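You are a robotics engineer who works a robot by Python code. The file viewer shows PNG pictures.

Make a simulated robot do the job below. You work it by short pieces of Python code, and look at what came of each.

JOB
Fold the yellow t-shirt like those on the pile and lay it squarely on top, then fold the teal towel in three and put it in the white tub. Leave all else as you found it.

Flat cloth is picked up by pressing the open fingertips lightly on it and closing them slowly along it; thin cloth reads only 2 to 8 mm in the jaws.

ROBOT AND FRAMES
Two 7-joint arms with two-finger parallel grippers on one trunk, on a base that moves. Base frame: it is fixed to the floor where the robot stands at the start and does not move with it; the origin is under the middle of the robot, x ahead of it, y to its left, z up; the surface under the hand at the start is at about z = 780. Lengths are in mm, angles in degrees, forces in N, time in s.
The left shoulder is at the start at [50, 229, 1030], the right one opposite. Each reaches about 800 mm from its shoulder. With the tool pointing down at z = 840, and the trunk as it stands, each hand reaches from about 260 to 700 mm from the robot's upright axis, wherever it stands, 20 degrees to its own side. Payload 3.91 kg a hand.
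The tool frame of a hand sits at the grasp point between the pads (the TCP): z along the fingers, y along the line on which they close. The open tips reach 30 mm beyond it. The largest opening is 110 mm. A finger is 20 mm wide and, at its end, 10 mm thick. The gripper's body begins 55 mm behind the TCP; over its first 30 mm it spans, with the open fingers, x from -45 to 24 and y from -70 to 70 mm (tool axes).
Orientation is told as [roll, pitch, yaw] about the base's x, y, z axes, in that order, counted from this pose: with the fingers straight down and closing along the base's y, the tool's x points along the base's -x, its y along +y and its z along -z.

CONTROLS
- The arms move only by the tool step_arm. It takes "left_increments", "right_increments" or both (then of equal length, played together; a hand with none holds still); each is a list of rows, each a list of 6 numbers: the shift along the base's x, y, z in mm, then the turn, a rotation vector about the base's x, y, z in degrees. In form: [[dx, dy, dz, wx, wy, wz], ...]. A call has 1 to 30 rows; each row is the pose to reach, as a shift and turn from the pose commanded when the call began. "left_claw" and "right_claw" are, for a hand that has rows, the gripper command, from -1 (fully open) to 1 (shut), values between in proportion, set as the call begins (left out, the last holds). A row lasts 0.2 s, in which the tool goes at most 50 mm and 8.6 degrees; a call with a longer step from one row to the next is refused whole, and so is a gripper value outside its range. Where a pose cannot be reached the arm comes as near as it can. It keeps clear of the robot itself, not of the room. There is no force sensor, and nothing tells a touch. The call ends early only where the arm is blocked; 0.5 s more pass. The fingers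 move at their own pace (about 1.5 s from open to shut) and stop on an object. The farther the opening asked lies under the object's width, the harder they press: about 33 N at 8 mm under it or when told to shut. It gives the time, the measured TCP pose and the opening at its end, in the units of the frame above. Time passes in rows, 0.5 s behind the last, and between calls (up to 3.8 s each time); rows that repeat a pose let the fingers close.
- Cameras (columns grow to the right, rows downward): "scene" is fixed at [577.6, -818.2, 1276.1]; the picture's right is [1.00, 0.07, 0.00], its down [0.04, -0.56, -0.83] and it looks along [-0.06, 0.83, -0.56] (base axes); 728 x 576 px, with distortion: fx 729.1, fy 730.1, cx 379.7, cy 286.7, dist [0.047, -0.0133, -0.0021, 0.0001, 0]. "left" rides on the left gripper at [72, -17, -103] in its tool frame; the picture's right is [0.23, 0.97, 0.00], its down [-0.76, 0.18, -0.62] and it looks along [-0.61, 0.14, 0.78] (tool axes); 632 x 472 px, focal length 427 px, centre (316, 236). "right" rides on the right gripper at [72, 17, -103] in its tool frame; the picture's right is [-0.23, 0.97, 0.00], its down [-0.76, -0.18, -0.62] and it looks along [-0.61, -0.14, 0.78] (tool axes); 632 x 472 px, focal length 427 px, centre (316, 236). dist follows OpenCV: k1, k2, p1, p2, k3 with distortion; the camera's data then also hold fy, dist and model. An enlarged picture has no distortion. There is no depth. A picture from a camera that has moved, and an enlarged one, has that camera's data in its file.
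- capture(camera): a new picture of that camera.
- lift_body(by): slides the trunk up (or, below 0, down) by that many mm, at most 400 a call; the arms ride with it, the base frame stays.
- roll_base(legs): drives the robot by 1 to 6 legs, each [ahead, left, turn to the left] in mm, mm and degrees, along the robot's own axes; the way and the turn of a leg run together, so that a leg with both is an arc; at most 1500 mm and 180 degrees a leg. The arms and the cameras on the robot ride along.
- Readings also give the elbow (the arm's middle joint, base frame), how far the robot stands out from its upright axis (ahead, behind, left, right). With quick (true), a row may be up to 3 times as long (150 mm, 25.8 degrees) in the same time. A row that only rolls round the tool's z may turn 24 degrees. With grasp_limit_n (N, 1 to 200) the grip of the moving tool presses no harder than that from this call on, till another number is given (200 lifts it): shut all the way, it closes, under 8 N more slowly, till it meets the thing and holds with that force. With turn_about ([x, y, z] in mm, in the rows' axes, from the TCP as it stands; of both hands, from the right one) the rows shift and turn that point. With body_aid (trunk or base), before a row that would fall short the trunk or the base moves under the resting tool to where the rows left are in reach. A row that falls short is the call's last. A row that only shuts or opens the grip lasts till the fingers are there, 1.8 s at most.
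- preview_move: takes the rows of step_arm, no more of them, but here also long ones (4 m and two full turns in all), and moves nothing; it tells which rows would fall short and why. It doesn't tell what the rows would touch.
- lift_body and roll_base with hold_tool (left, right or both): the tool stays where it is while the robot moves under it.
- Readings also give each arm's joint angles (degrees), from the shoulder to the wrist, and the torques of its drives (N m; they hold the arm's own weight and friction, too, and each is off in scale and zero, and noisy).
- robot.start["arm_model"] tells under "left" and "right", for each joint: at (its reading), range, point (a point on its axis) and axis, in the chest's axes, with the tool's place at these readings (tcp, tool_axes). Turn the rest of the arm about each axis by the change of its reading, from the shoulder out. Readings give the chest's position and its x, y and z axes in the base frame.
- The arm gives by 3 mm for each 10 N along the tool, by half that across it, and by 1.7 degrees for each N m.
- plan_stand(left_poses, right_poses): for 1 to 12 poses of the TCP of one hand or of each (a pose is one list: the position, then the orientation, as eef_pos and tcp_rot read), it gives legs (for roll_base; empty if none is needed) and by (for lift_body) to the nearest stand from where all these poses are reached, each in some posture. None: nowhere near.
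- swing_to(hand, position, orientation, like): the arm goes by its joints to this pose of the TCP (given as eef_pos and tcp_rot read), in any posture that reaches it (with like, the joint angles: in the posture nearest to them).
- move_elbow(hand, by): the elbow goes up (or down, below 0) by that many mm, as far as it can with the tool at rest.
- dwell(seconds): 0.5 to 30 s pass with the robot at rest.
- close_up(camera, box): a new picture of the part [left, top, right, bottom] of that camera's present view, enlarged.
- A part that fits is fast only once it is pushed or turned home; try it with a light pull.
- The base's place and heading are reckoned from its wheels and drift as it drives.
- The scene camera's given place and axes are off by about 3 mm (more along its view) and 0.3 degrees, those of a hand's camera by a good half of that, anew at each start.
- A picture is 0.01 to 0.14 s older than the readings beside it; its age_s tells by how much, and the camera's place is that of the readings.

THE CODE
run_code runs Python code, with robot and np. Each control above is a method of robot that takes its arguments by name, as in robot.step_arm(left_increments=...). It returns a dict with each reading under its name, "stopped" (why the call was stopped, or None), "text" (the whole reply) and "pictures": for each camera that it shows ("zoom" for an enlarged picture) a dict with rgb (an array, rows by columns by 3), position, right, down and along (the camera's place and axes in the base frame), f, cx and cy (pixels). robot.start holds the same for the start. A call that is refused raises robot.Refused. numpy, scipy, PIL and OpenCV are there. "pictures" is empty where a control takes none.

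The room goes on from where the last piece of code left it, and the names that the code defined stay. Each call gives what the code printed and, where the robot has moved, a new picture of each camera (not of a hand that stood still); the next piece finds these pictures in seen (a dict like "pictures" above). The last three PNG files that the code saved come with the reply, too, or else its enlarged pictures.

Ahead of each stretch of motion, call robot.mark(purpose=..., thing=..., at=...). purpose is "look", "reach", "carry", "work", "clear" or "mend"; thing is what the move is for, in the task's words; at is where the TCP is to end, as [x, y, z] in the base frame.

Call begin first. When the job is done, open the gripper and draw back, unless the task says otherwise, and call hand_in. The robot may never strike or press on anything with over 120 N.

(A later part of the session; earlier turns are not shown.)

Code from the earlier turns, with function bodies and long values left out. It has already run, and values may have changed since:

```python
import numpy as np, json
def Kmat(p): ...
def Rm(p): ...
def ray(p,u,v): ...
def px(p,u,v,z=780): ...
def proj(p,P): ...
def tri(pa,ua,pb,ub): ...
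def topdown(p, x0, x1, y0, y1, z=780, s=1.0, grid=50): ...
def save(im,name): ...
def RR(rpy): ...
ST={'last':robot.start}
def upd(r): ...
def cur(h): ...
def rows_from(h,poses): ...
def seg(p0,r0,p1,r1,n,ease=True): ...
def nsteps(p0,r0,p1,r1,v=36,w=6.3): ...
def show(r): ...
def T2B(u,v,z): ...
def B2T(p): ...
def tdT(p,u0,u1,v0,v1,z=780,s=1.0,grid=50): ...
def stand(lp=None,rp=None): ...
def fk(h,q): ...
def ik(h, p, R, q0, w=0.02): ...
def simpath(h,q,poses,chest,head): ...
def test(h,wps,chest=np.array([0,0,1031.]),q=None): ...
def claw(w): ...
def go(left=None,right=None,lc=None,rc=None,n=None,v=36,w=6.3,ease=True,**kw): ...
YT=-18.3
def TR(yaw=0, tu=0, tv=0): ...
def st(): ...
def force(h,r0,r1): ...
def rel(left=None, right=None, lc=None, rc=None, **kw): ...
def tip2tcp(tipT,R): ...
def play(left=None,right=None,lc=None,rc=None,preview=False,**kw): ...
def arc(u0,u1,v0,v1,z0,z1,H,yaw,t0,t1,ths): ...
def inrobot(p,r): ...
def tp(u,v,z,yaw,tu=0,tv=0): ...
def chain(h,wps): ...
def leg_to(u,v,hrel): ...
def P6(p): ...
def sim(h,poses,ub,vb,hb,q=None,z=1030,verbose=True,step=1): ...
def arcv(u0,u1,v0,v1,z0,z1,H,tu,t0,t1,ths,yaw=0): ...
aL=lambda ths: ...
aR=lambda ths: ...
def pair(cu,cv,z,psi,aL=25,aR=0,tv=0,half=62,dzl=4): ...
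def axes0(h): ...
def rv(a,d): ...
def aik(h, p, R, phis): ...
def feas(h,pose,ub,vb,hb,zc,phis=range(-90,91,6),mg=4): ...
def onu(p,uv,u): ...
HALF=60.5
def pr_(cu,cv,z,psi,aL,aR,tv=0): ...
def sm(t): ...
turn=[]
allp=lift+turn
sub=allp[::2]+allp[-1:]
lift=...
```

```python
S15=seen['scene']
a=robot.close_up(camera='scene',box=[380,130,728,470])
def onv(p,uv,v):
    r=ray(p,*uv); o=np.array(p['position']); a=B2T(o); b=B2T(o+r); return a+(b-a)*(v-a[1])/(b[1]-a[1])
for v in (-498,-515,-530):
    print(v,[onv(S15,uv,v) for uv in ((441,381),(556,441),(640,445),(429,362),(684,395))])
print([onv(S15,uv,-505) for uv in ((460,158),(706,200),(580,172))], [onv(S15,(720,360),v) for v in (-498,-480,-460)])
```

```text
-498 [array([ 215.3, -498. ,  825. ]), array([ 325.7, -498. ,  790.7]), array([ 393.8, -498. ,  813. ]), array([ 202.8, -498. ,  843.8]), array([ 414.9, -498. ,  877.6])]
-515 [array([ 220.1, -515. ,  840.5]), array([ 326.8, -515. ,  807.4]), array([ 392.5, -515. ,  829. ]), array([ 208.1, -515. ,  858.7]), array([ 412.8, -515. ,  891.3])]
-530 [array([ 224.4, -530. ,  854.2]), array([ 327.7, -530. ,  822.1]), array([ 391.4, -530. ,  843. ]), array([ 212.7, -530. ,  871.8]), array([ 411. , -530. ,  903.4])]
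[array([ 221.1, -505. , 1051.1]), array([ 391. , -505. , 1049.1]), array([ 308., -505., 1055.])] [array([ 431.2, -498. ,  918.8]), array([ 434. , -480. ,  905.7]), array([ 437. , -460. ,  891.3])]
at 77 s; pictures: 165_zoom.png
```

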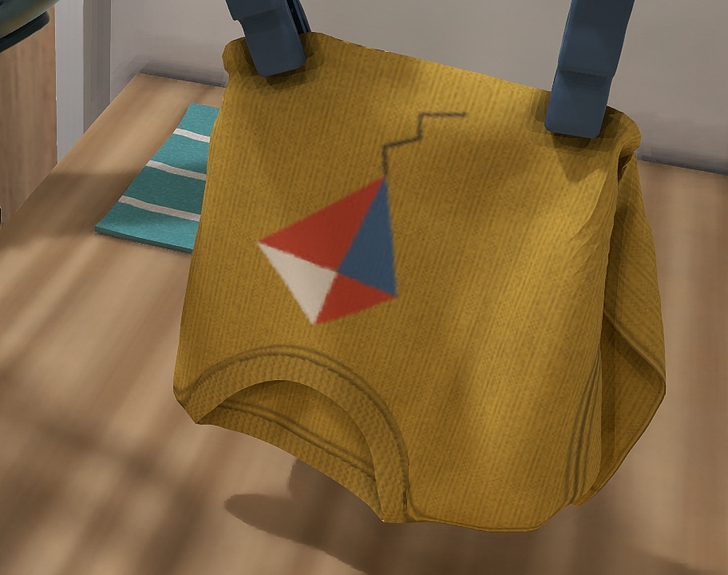

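```python
turn=[]
for t in np.linspace(0,1,31)[1:]:
    s=sm(t); turn.append(pr_(311-8*s,-498-34*s,1043+5*s,-144*s,25-21*s,-21*s))
play([p[0] for p in turn],[p[1] for p in turn],preview=True)
play([p[0] for p in turn],[p[1] for p in turn]); st()
a=robot.close_up(camera='scene',box=[380,130,728,500])
```

```text
every row is in reach
left tcp [ 352.2 -495.4 1076.3] tip [ 350.3 -496.6 1046.4] rot [  -0.1   -4.2 -144. ] w 4.4 elb [ 136.2 -322.7 1160.1] q [ 114.    1.  -84.   48.  109. -111. -102.]
right tcp [ 243.5 -572.8 1080.8] tip [ 252.1 -566.4 1052.8] rot [  -0.3   21.  -144. ] w 4.5 elb [  95.  -899.3 1282. ] q [ 152.   26. -118.  108.  -50.   66.   42.]
stopped None clock 83.3 chest [-154.  -589.2 1030.9]
at 84 s; pictures: scene, right, left, 168_zoom.png
```

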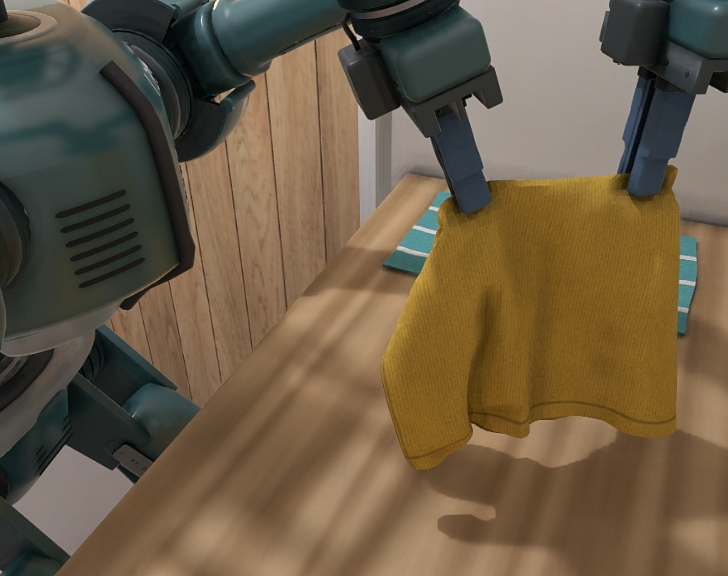

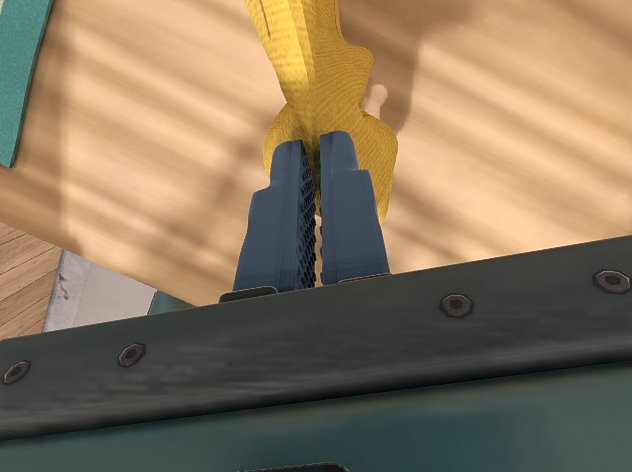

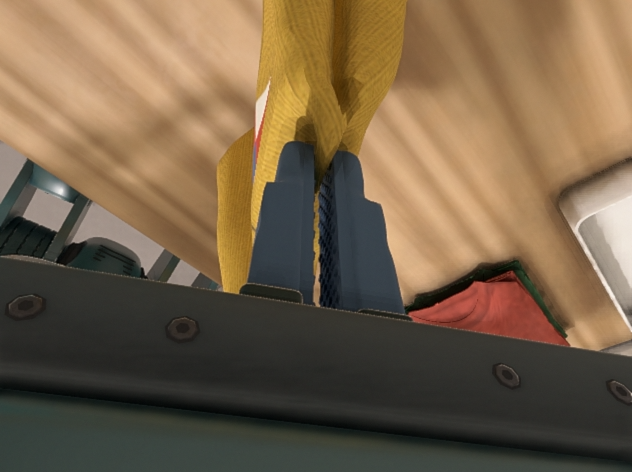

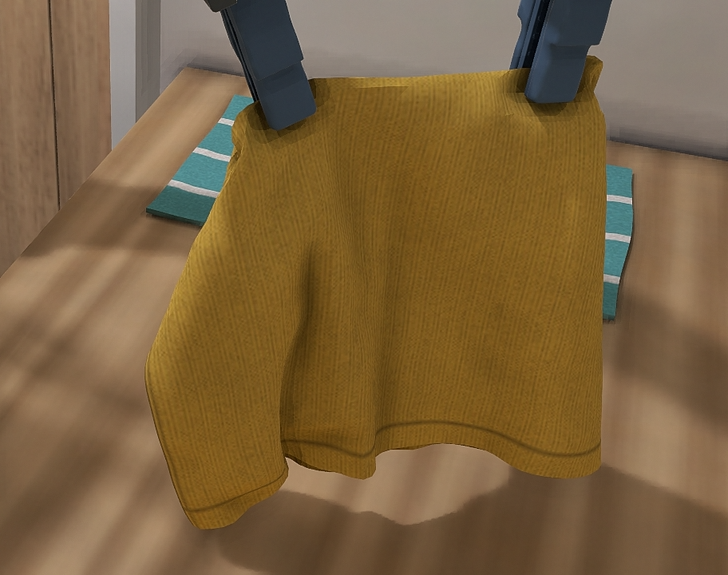

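```python
S16=seen['scene'];L16=seen['left'];R16=seen['right']
def topair(P,c=(301.2,-531.5),psi=-144):
    t=B2T(P); d=RR([0,0,-psi]).apply([t[0]-c[0],t[1]-c[1],0]); return np.array([d[0],d[1],t[2]])
for a_,b_ in (((417,470),(218,160)),((383,365),(222,285)),((383,365),(218,160)),((472,432),(253,128))):
    P,e=tri(S16,a_,L16,b_); print(a_,b_,topair(P),round(e,1))
for a_,b_ in (((417,470),(397,140)),((472,432),(362,108)),((528,436),(372,52)),((472,432),(380,118)),((383,365),(385,215))):
    P,e=tri(S16,a_,R16,b_); print('R',a_,b_,topair(P),round(e,1))
a=robot.close_up(camera='left',box=[180,0,460,300])
b=robot.close_up(camera='right',box=[200,0,460,260])
```

```text
(417, 470) (218, 160) [102.4 -45.6 786.6] 59.2
(383, 365) (222, 285) [132.6 -21.2 929.8] 42.9
(383, 365) (218, 160) [ 97.2 -69.  849.1] 26.6
(472, 432) (253, 128) [ 49.2 -25.4 822.7] 26.6
R (417, 470) (397, 140) [ 94.   40.3 842.1] 26.5
R (472, 432) (362, 108) [ 53.7  20.5 856. ] 6.5
R (528, 436) (372, 52) [ 14.6  35.4 857.7] 3.2
R (472, 432) (380, 118) [ 61.3  32.9 870.5] 2.6
R (383, 365) (385, 215) [122.7  20.4 936.5] 14.5
at 84 s; pictures: 170_zoom.png, 171_zoom.png
```

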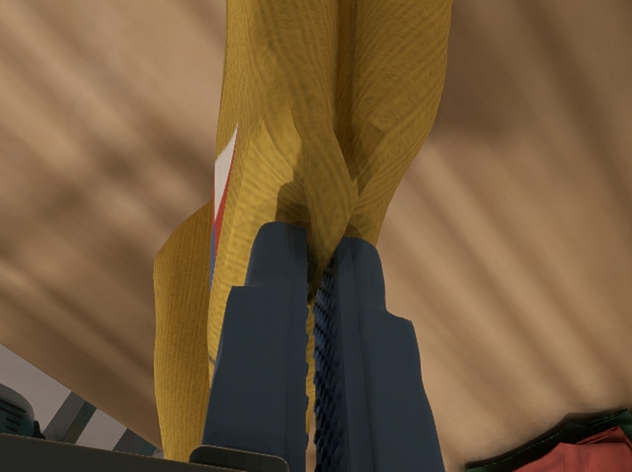

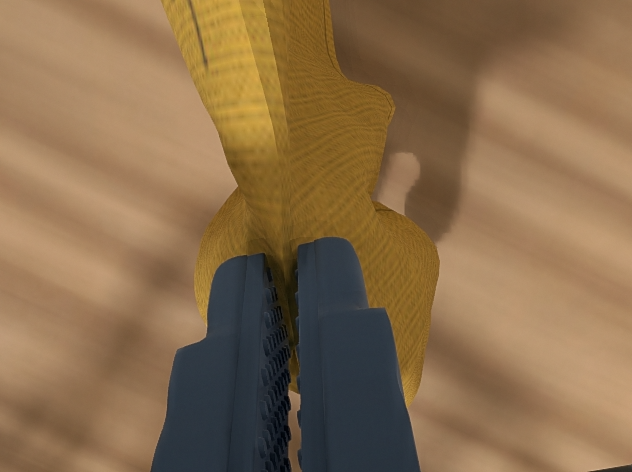

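```python
robot.mark(purpose='mend',thing='yellow t-shirt, lay it down to close the flap that opened',at=list(pr_(290,-558,797,-180,4,-21)[1][0]))
lg=leg_to(-158,-625,-16.5); print(lg)
r=upd(robot.roll_base(legs=[lg])); st(); x,y,h=r['robot x, y, heading']; print(B2T([x,y,0]),h-YT)
```

```text
[-5.996145725078012, -31.461522517128188, -26.199999999999996]
left tcp [ 333.2 -759.6 1077. ] tip [ 331.  -759.9 1047.1] rot [  -0.1   -4.2 -170.4] w 4.4 elb [ 218.6 -506.7 1160.7] q [ 114.    1.  -84.   48.  109. -111. -102.]
right tcp [ 202.5 -782.4 1080.8] tip [ 213.1 -780.5 1052.8] rot [  -0.2   21.  -170.4] w 4.4 elb [  -76.9 -1006.7  1277.9] q [ 152.   26. -118.  108.  -50.   66.   42.]
stopped None clock 86.0 chest [-161.9 -619.4 1031.3]
[-159.  -621.4    0. ] -16.599999999999998
at 86 s; pictures: scene, right, left
```

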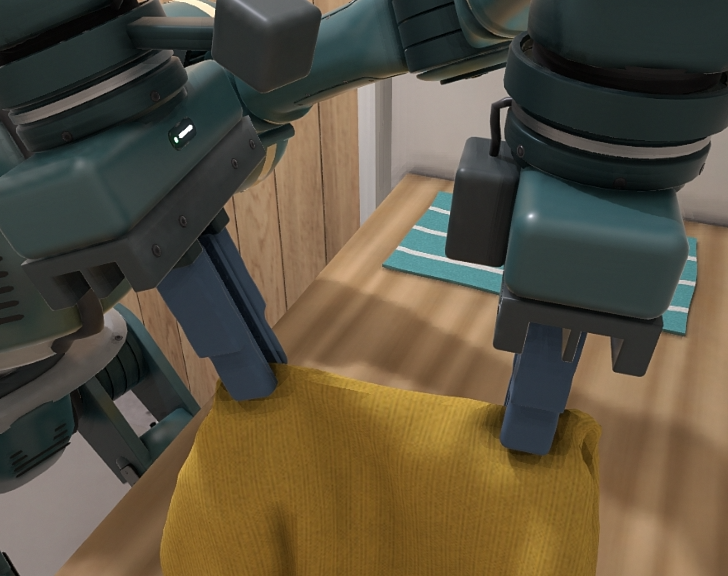

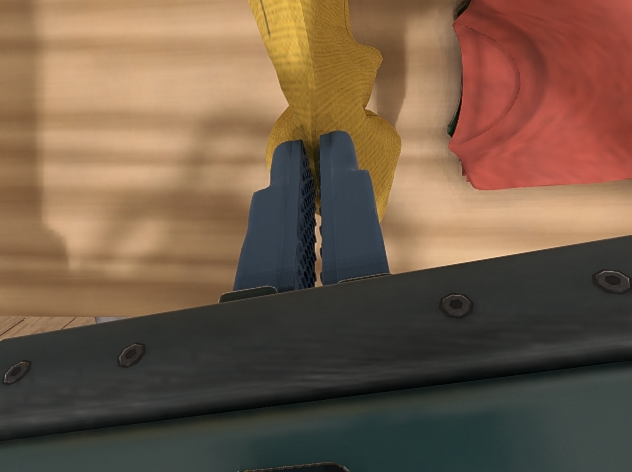

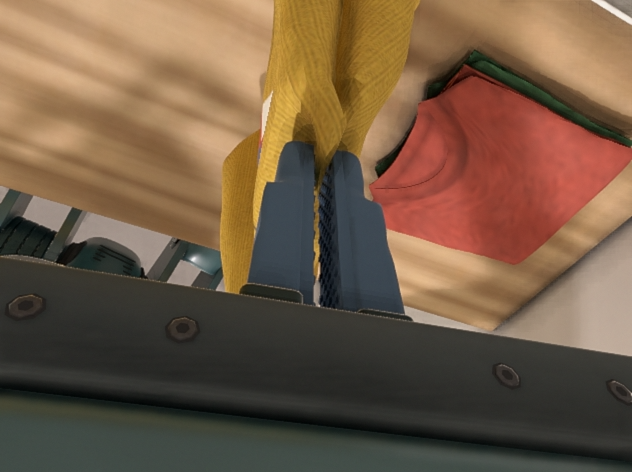

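```python
from scipy.interpolate import PchipInterpolator as PI
def spl(keys,n):
    k=np.array(keys,float); t=k[:,0]; f=PI(t,k[:,1:]); return f(np.linspace(t[0],t[-1],n+1)[1:])
K=[[0,272,-770,1047,-170.4,4],[3,284,-778,1022,-178,7],[5,290,-765,995,-180,10],[8,292,-722,945,-180,15],[11,292,-668,885,-180,20],[14,292,-610,832,-180,25],[16,292,-573,806,-180,25],[17,292,-562,800,-180,25]]
ps=[pr_(k[0],k[1],k[2],k[3],k[4],k[4]-25) for k in spl(K,20)]
play([p[0] for p in ps],[p[1] for p in ps],preview=True)
ql,_=sim('left',[p[0] for p in ps[3::4]],-161,-620,-16.6,z=1031); qr,_=sim('right',[p[1] for p in ps[3::4]],-161,-620,-16.6,z=1031)
```

```text
every row is in reach
left tcp [ 349.8 -775.6 1048.2] q [ 111.   -4.  -86.   36.  108. -111. -116.] err 0.0 0.0 elb [ 215. -539. 1141.] wr [ 375. -775. 1237.]
left tcp [ 358.9 -741.5  997.2] q [ 104.    4.  -86.   47.  109. -110. -116.] err 0.0 0.0 elb [ 241. -498. 1110.] wr [ 402. -742. 1182.]
left tcp [ 362.1 -683.   931.7] q [  97.   17.  -87.   60.  110. -107. -116.] err 0.0 0.0 elb [ 260. -434. 1069.] wr [ 423. -683. 1112.]
left tcp [ 365.1 -617.6  868.7] q [  90.   27.  -88.   66.  111. -105. -121.] err 0.0 0.0 elb [ 261. -380. 1032.] wr [ 445. -618. 1041.]
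left tcp [ 365.2 -562.   830.5] q [  87.   36.  -90.   73.  108. -102. -125.] err 0.0 0.0 elb [ 252. -333. 1016.] wr [ 445. -562. 1003.]
right tcp [ 215.9 -778.9 1048.4] q [ 150.   20. -121.  106.  -50.   65.   50.] err 0.0 0.0 elb [ -54. -987. 1283.] wr [ 159. -780. 1230.]
right tcp [ 224.9 -741.5  997.2] q [ 144.   12. -122.  103.  -49.   62.   54.] err 0.0 0.0 elb [ -10. -952. 1273.] wr [ 185. -741. 1183.]
right tcp [ 228.2 -683.   931.4] q [ 136.   -0. -122.   98.  -48.   59.   58.] err 0.0 0.0 elb [  41. -900. 1246.] wr [ 207. -683. 1120.]
right tcp [ 231.4 -617.6  868.2] q [ 126.  -13. -122.   86.  -46.   60.   60.] err 0.0 0.0 elb [  84. -840. 1197.] wr [ 231. -618. 1058.]
right tcp [ 231.5 -562.   830. ] q [ 119.  -23. -122.   77.  -48.   60.   63.] err 0.0 0.0 elb [  98. -794. 1158.] wr [ 231. -562. 1020.]
at 89 s; pictures: scene
```

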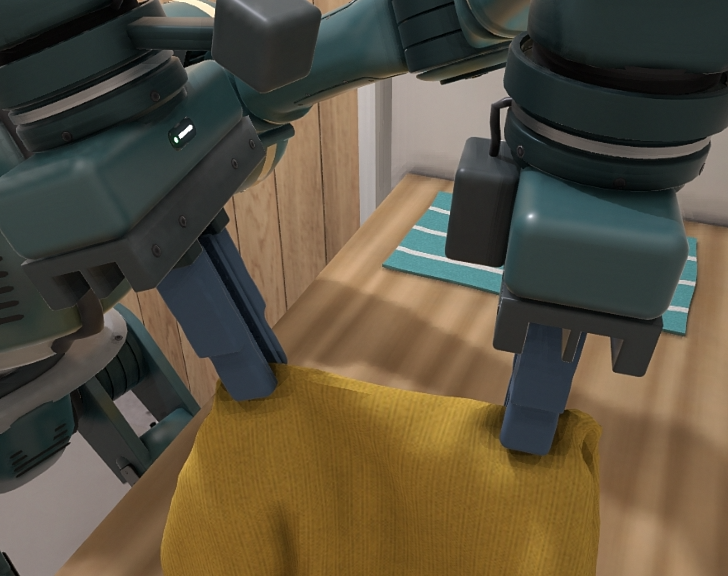

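```python
K=[[0,272,-770,1047,-170.4,4],[3,284,-778,1022,-178,7],[5,290,-765,995,-180,10],[8,292,-722,945,-180,13],[11,292,-668,885,-180,15],[14,292,-610,832,-180,15],[16,292,-573,806,-180,15],[17,292,-562,800,-180,15]]
ps=[pr_(k[0],k[1],k[2],k[3],k[4],k[4]-25) for k in spl(K,20)]
play([p[0] for p in ps],[p[1] for p in ps]); st()
```

```text
left tcp [ 360.4 -561.3  831. ] tip [ 352.5 -561.5  802.1] rot [   0.2  -15.3 -179.9] w 4.4 elb [ 244.7 -311.2 1025. ] q [  89.   40.  -91.   84.  102.  -96. -119.]
right tcp [ 225.  -562.   830.8] tip [ 230.4 -561.9  801.3] rot [ -0.1  10.3 179.8] w 4.4 elb [  99.6 -810.4 1160.1] q [ 119.  -20. -116.   86.  -68.   57.   80.]
stopped None clock 93.2 chest [-161.9 -619.4 1031. ]
at 93 s; pictures: scene, right, left
```

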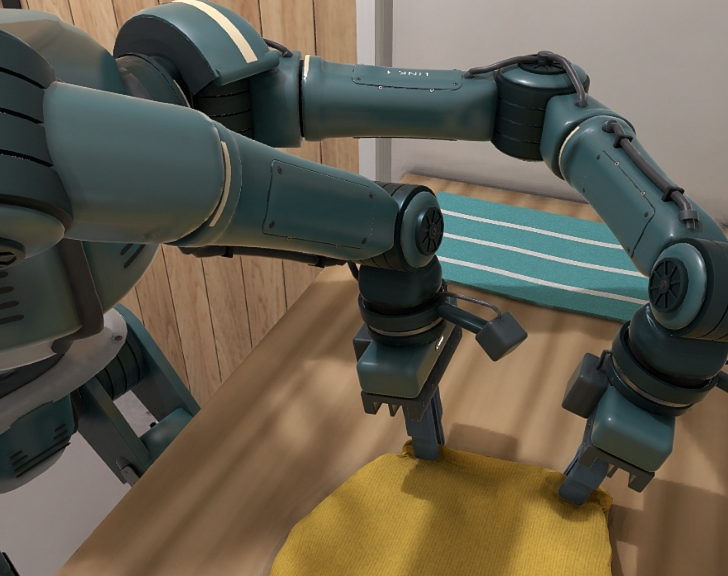

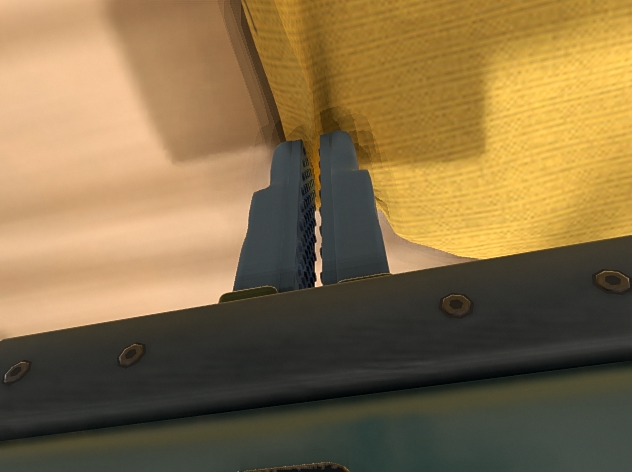

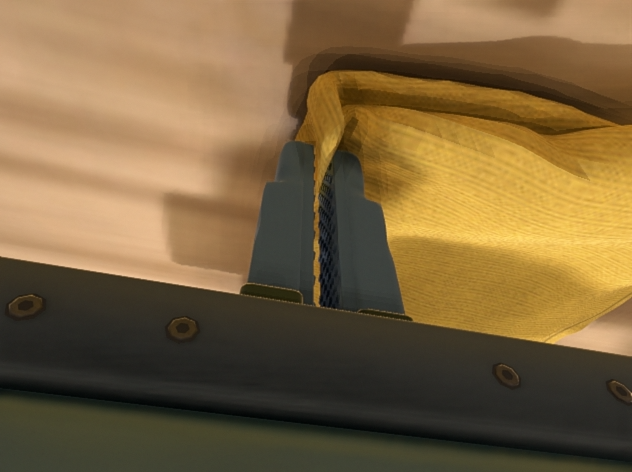

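```python
pl=chain('left',[(tp(353,-553,805,-180,-15),1),(tp(354,-546,815,-180,-15),1),(tp(357,-545,840,-180,-14),1),(tp(356,-590,890,-180,-10),2),(tp(350,-690,915,-180,-3),4)])
pr=chain('right',[(tp(230,-553,804,-180,10),1),(tp(229,-546,814,-180,10),1),(tp(226,-545,839,-180,11),1),(tp(222,-590,889,-180,15),2),(tp(215,-690,915,-180,22),4)])
play(pl,pr,lc=42,rc=42); st()
```

```text
left tcp [ 349.7 -690.2  945. ] tip [ 348.2 -690.   915. ] rot [  -0.3   -2.9 -179.9] w 41.8 elb [ 256.2 -412.3 1088.2] q [ 100.   20.  -87.   77.  101. -100. -106.]
right tcp [ 202.  -690.4  942. ] tip [ 213.1 -690.4  914.1] rot [   0.2   21.8 -179.6] w 41.7 elb [  33.9 -947.8 1235.8] q [ 133.    9. -110.  115.  -77.   60.   83.]
stopped None clock 95.6 chest [-161.8 -619.1 1031. ]
at 96 s; pictures: scene, right, left
```

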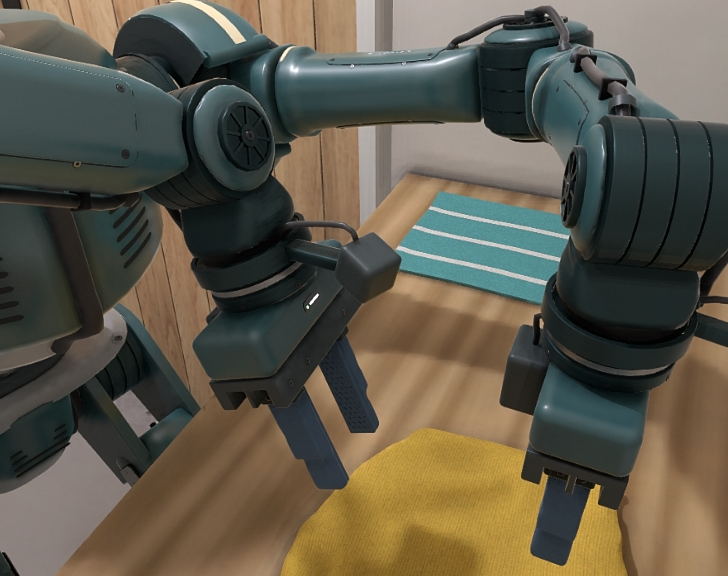

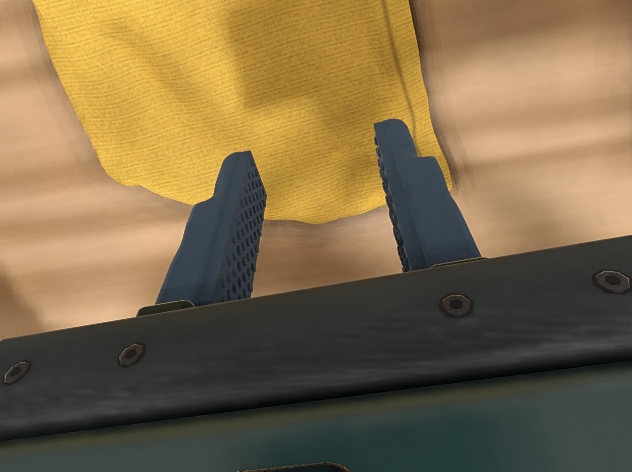

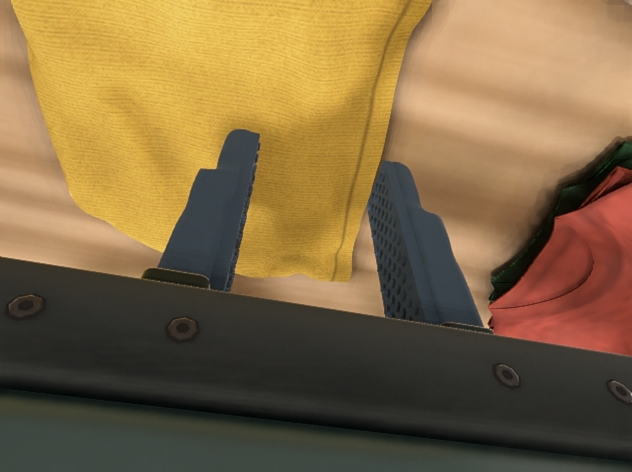

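```python
S17=seen['scene'];L17=seen['left'];R17=seen['right']
save(tdT(L17,60,460,-900,-480,s=2,z=792,grid=20),'td_l.png')
save(tdT(R17,60,460,-900,-480,s=2,z=792,grid=20),'td_r.png')
save(tdT(S17,60,460,-900,-480,s=2,z=792,grid=20),'td_s.png')
```

```text
at 96 s; pictures: td_l.png, td_r.png, td_s.png
```

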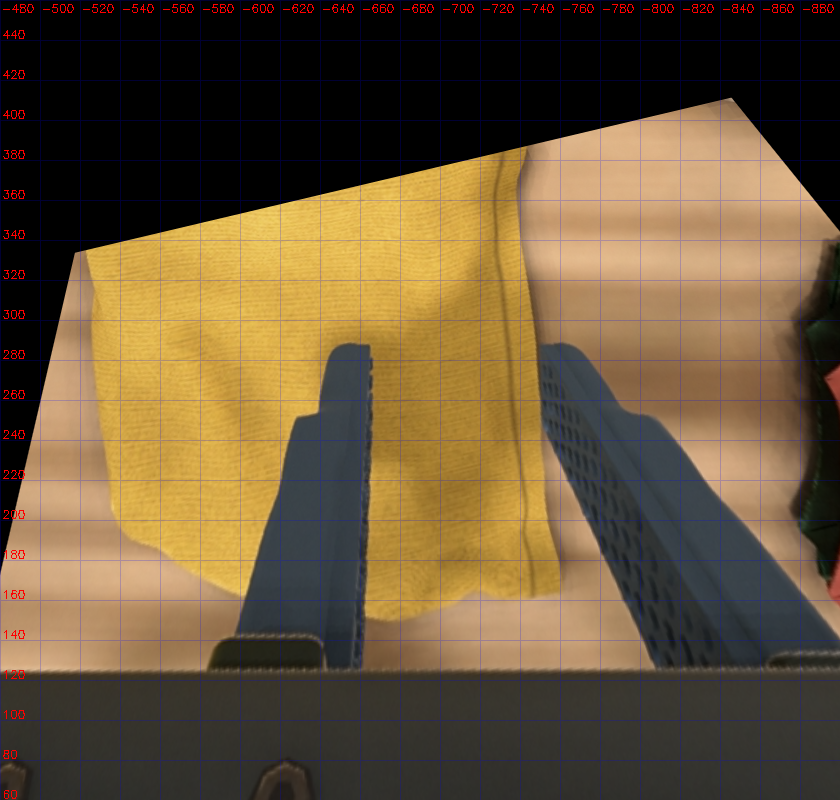

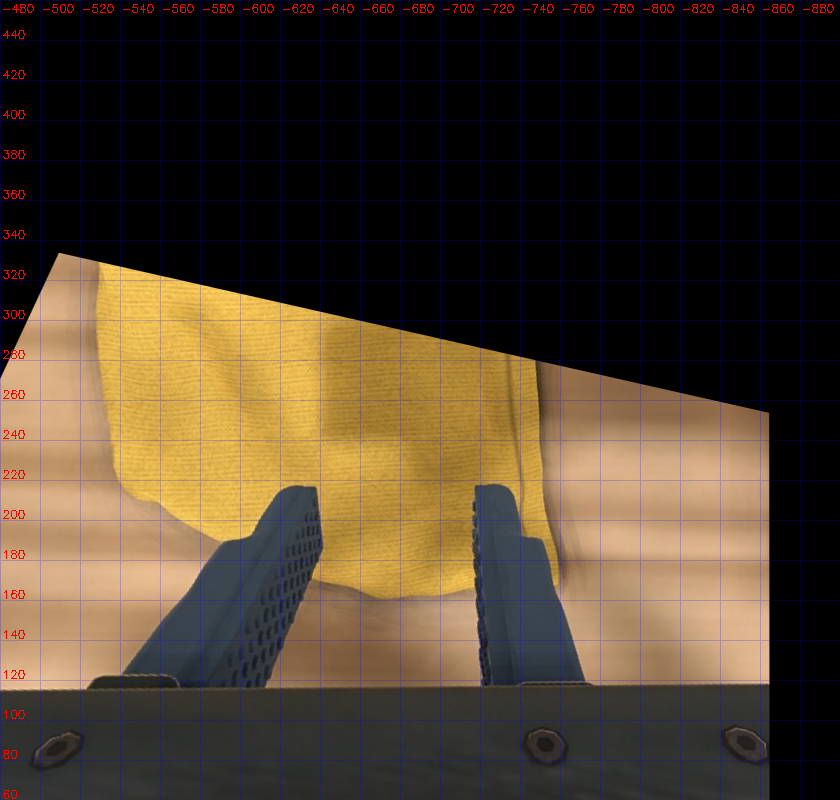

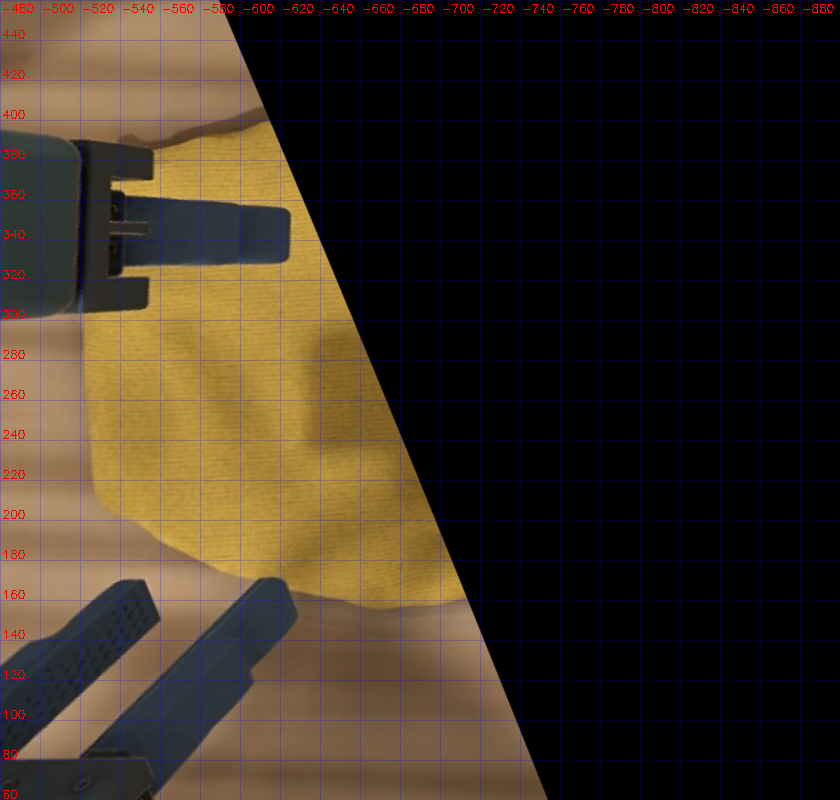

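```python
robot.mark(purpose='mend',thing='yellow t-shirt, open the cross fold',at=list(tp(352,-715,789,-180,-3)[0]))
ra=ST['last']
pl=chain('left',[(tp(352,-713,830,-180,-3),3),(tp(352,-715,800,-180,-3),2),(tp(352,-715,789,-180,-3),2)])
pr=chain('right',[(tp(224,-723,833,-180,22),3),(tp(229,-726,803,-180,22),2),(tp(230,-726,792,-180,22),2)])
rb=play(pl,pr); st()
for h in ('left','right'): print(h,force(h,ra,rb))
```

```text
left tcp [ 354.  -718.2  818.1] tip [ 352.6 -718.1  788.1] rot [ -0.2  -2.7 180. ] w 41.8 elb [ 261.5 -435.8 1024.9] q [  89.   16.  -93.   74.   93.  -88. -106.]
right tcp [ 217.5 -725.   821.8] tip [ 228.8 -725.1  794. ] rot [  0.1  22.  179.8] w 41.7 elb [  74.7 -950.9 1183.6] q [ 121.    7. -126.  117.  -99.   49.   96.]
stopped None clock 97.6 chest [-162.  -619.3 1030.9]
left [ 1.2  0.4 -0.1]
right [ 3.2  2.8 -3.5]
at 98 s; pictures: scene, right, left
```

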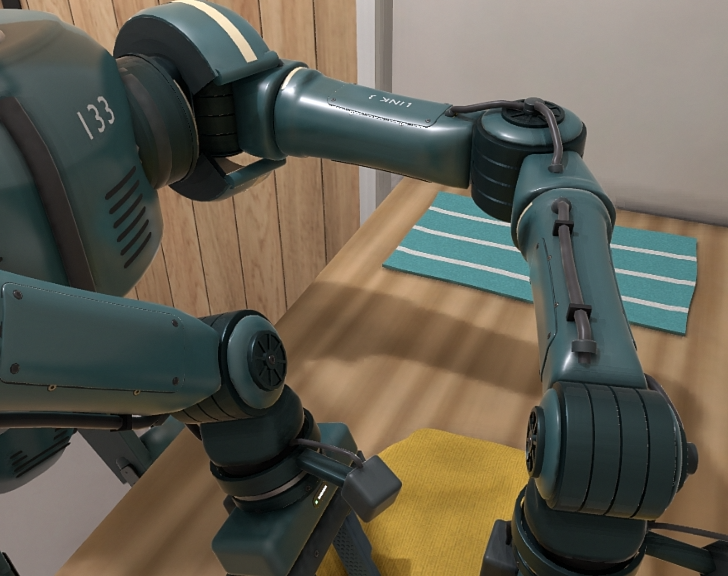

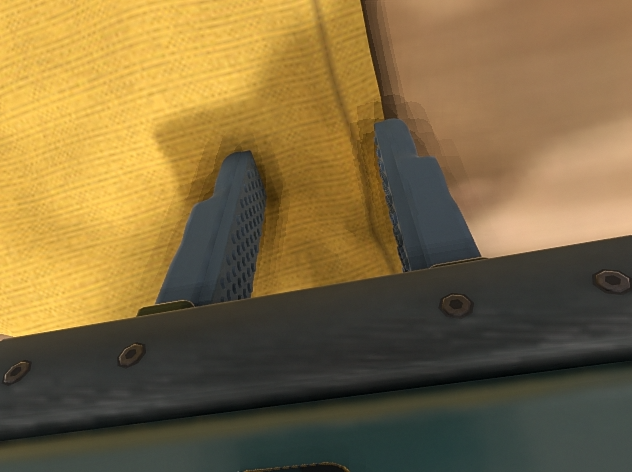

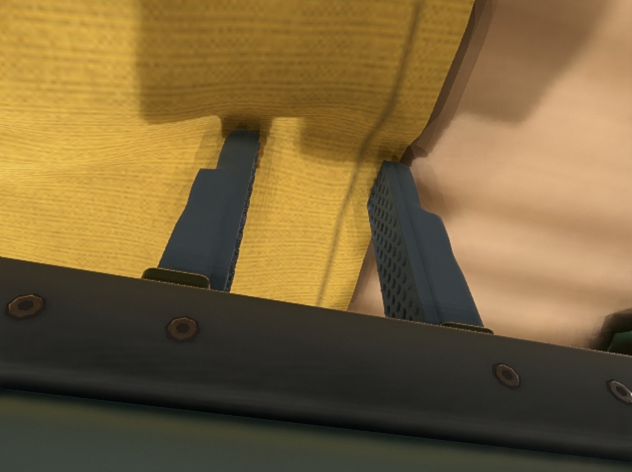

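```python
rel(left=[[0,0,-1]],right=[[0,0,-4.5]])
print(ST['last']['left_eef_pos'][2]-30,ST['last']['right_eef_pos'][2]-27.8)
rel(left=[[0,6.5,0]],right=[[0,6.5,0]],lc=28,rc=28)
rel(left=[[0,6.5,0]],right=[[0,6.5,0]],lc=15,rc=15)
r=rel(left=[[0,5,0],[0,5,0]],right=[[0,5,0],[0,5,0]],lc=0,rc=0); st()
```

```text
787.2 789.6
left tcp [ 355.6 -698.1  817.4] tip [ 353.9 -698.1  787.4] rot [  0.1  -3.1 179.8] w 0.1 elb [ 262.2 -417.5 1021.8] q [  89.   20.  -93.   77.   93.  -87. -106.]
right tcp [ 221.3 -705.4  816.8] tip [ 232.4 -705.4  788.9] rot [  0.1  21.8 180. ] w 0.0 elb [  83.  -932.2 1181.8] q [ 120.    3. -125.  114.  -98.   49.   96.]
stopped None clock 101.7 chest [-162.1 -619.4 1031.4]
at 102 s; pictures: scene, right, left
```

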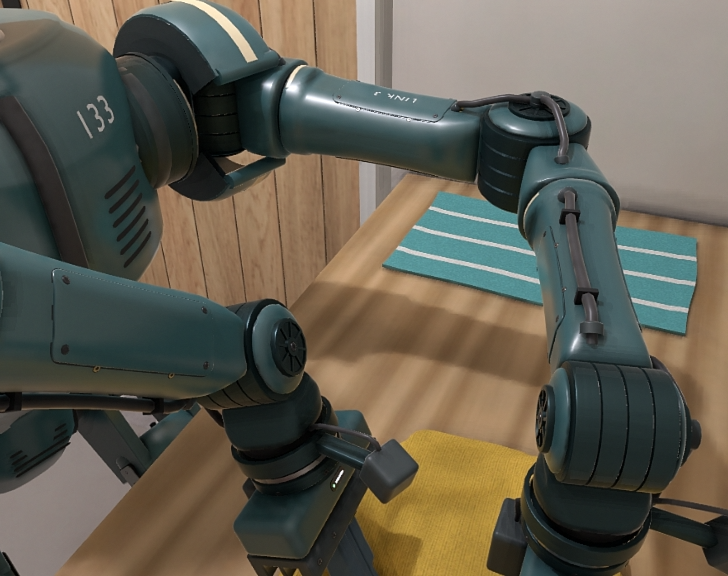

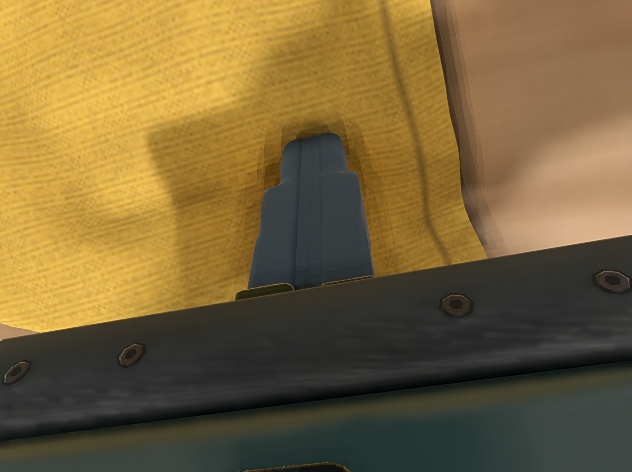

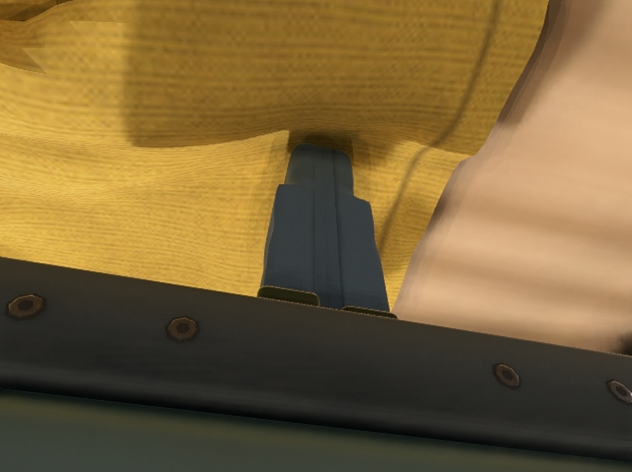

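```python
ra=rel(left=[[0,-3,7],[0,-10,10],[0,-15,10],[0,-15,8]],right=[[0,-3,7],[0,-11,10],[0,-16,10],[0,-16,8]],lc=40,rc=40); st()
rb=rel(left=[[0,0,-10],[0,0,-14.5]],right=[[0,0,-10],[0,0,-14.5]]); st()
for h in ('left','right'): print(h,force(h,ra,rb))
```

```text
left tcp [ 355.6 -713.   825.5] tip [ 353.9 -713.1  795.5] rot [  0.1  -3.1 179.8] w 39.9 elb [ 260.6 -428.4 1027.9] q [  90.   18.  -92.   75.   93.  -88. -106.]
right tcp [ 220.1 -723.4  825.2] tip [ 231.2 -723.4  797.3] rot [  0.1  21.8 180. ] w 40.0 elb [  76.3 -949.9 1182.5] q [ 122.    7. -125.  116.  -98.   49.   94.]
stopped None clock 103.0 chest [-161.9 -619.3 1031.4]
left tcp [ 353.9 -713.4  815.3] tip [ 352.5 -713.3  785.3] rot [ -0.1  -2.6 180. ] w 40.0 elb [ 262.8 -432.3 1022.3] q [  88.   17.  -92.   74.   92.  -88. -106.]
right tcp [ 220.5 -723.1  815.2] tip [ 232.  -723.   787.5] rot [ -0.4  22.5 179.8] w 39.7 elb [  77.6 -946.9 1177.4] q [ 120.    6. -126.  116. -101.   48.   96.]
stopped None clock 103.7 chest [-162.3 -619.4 1032.5]
left [0.3 0.2 6.5]
right [ 1.4 -0.1 12. ]
at 104 s; pictures: scene, right, left
```

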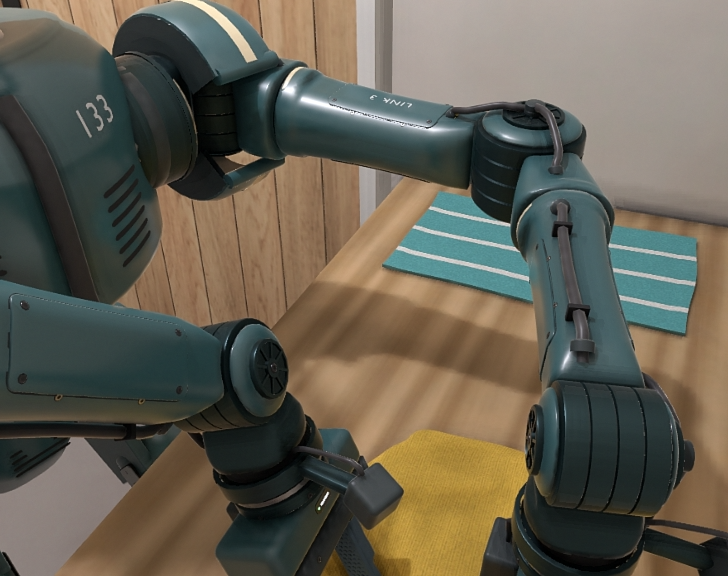

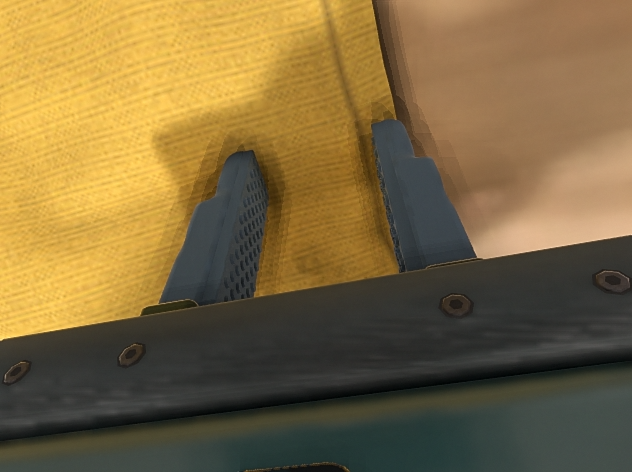

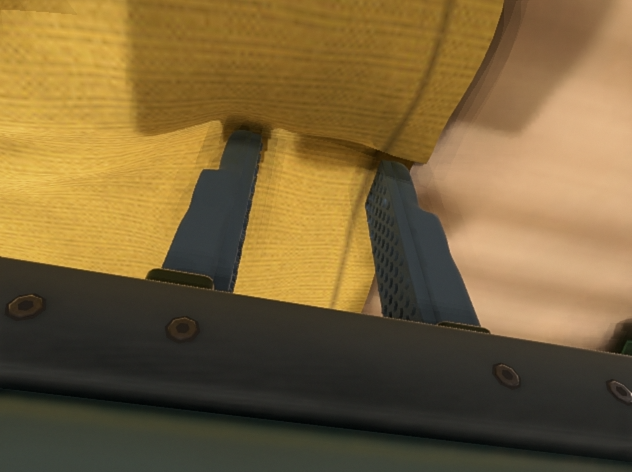

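```python
rel(left=[[0,0,1]],right=[[0,0,2.2]],lc=28,rc=28)
rel(left=[[0,0,0]],right=[[0,0,0]],lc=15,rc=15)
r=rel(left=[[0,0,0],[0,0,0]],right=[[0,0,0],[0,0,0]],lc=0,rc=0); st()
```

```text
left tcp [ 356.1 -713.5  815.9] tip [ 354.8 -713.5  785.9] rot [  0.   -2.6 179.9] w 2.1 elb [ 261.8 -434.9 1024.7] q [  88.   17.  -93.   74.   92.  -87. -106.]
right tcp [ 220.7 -722.2  815. ] tip [ 232.1 -722.1  787.2] rot [ -0.3  22.3 179.8] w 4.7 elb [  80.4 -948.1 1178.7] q [ 120.    6. -126.  116. -102.   49.   97.]
stopped None clock 110.7 chest [-162.9 -619.5 1035.6]
at 111 s; pictures: scene, right, left
```

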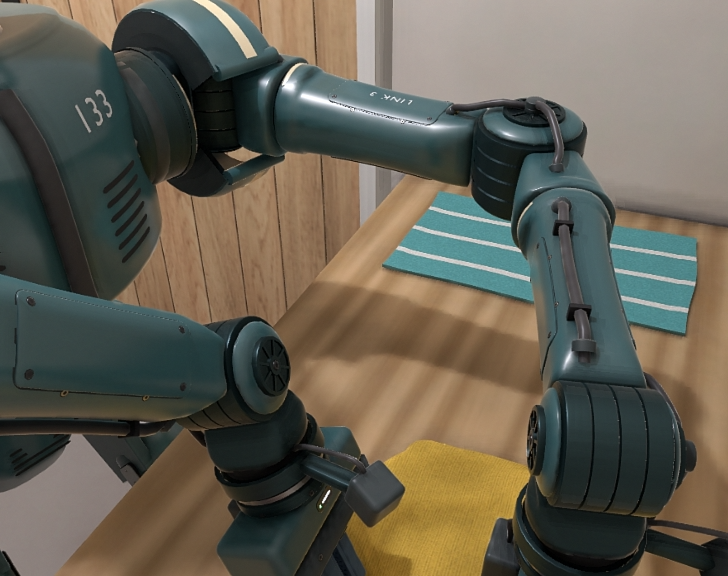

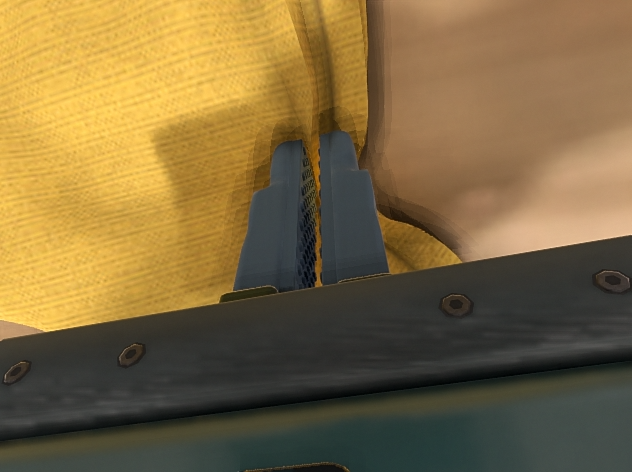

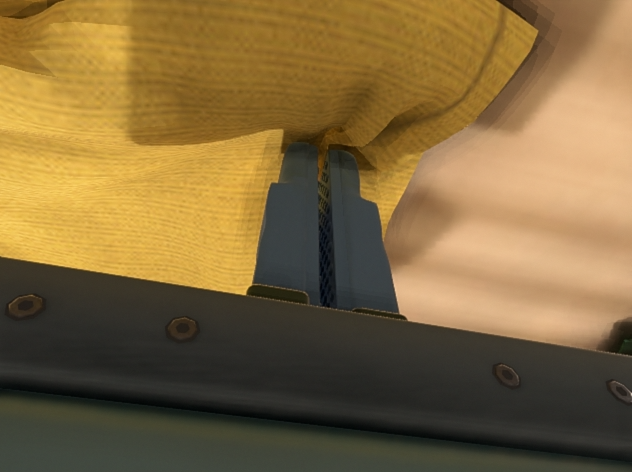

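```python
aL=lambda ths: arcv(354.8,352,-713.5,-372,786,792,130,-3,0,0,ths,-180)
aR=lambda ths: arcv(232,229,-722,-378,787.5,795,130,22,0,8,ths,-180)
ths=[5,12,20,28]
play(aL(ths),aR(ths)); st()
```

```text
left tcp [ 357.7 -692.7  872.6] tip [ 356.1 -692.8  842.6] rot [  0.2  -3.1 180. ] w 2.1 elb [ 262.4 -412.1 1048.2] q [  93.   21.  -89.   78.   95.  -93. -106.]
right tcp [ 221.2 -703.   873.3] tip [ 232.2 -702.7  845.4] rot [ -0.7  21.5 179.7] w 4.3 elb [  64.1 -945.7 1202.9] q [ 125.    7. -119.  114.  -89.   54.   89.]
stopped None clock 112.0 chest [-161.9 -620.3 1034.7]
at 112 s; pictures: scene, right, left
```

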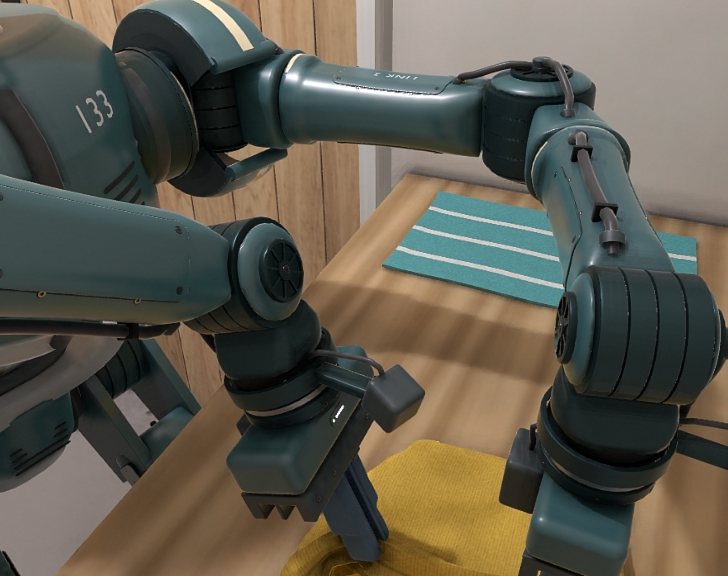

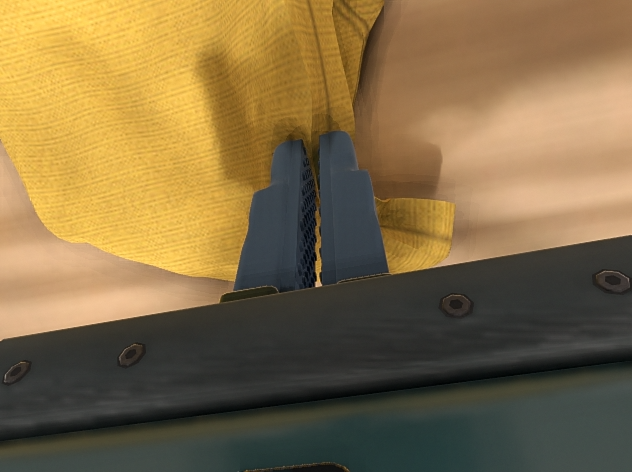

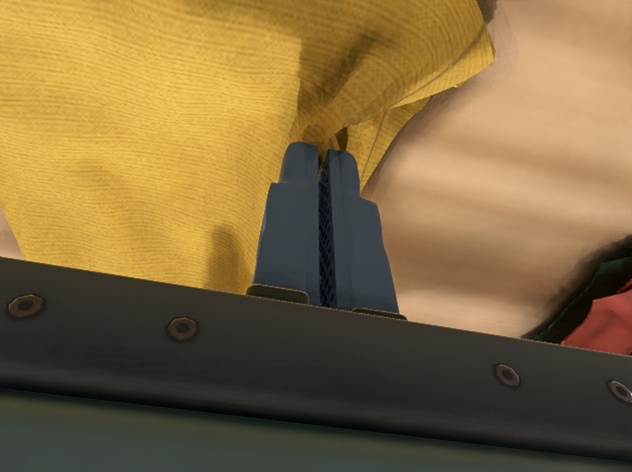

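```python
a=robot.close_up(camera='left',box=[270,0,530,220])
b=robot.close_up(camera='right',box=[260,0,500,280])
c=robot.close_up(camera='scene',box=[270,430,530,576])
```

```text
at 112 s; pictures: 196_zoom.png, 197_zoom.png, 198_zoom.png
```

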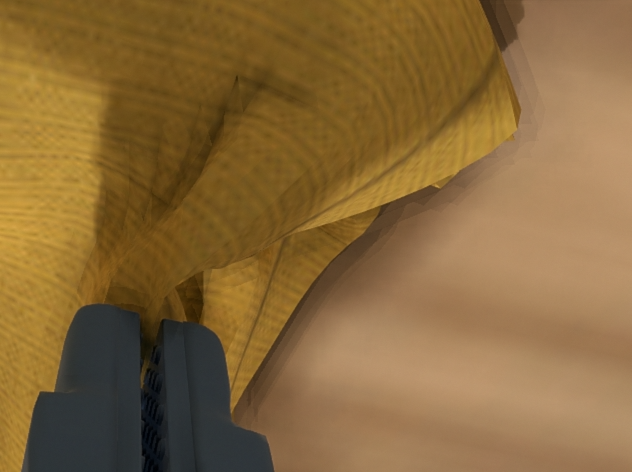

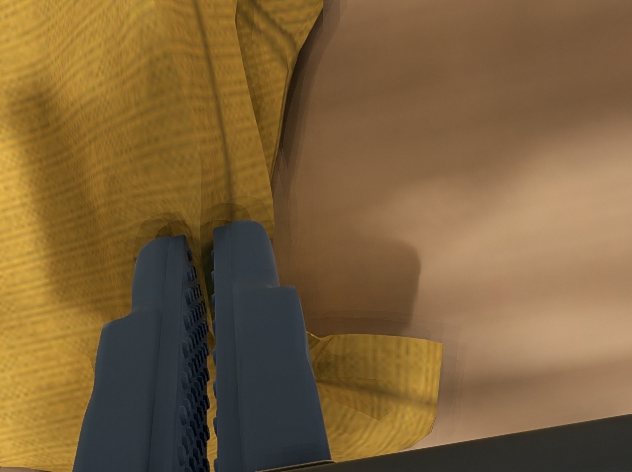

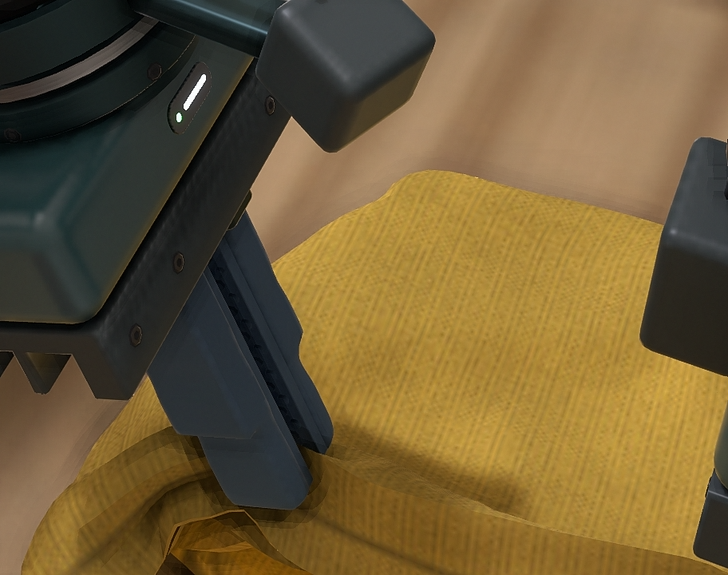

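```python
ths=[37,46,55,64]
play(aL(ths),aR(ths)); st()
c=robot.close_up(camera='scene',box=[270,380,650,576])
```

```text
left tcp [ 353.  -618.2  934.7] tip [ 351.4 -618.3  904.7] rot [  0.2  -3.1 179.9] w 2.1 elb [ 249.8 -342.1 1075.4] q [  98.   34.  -86.   88.  100. -100. -108.]
right tcp [ 218.7 -628.4  935.1] tip [ 230.  -626.8  907.4] rot [ -3.4  22.2 179.3] w 4.3 elb [  63.1 -904.  1225.2] q [ 129.   -0. -108.  106.  -78.   59.   87.]
stopped None clock 113.6 chest [-162.  -620.6 1034.4]
at 114 s; pictures: scene, right, left, 200_zoom.png
```

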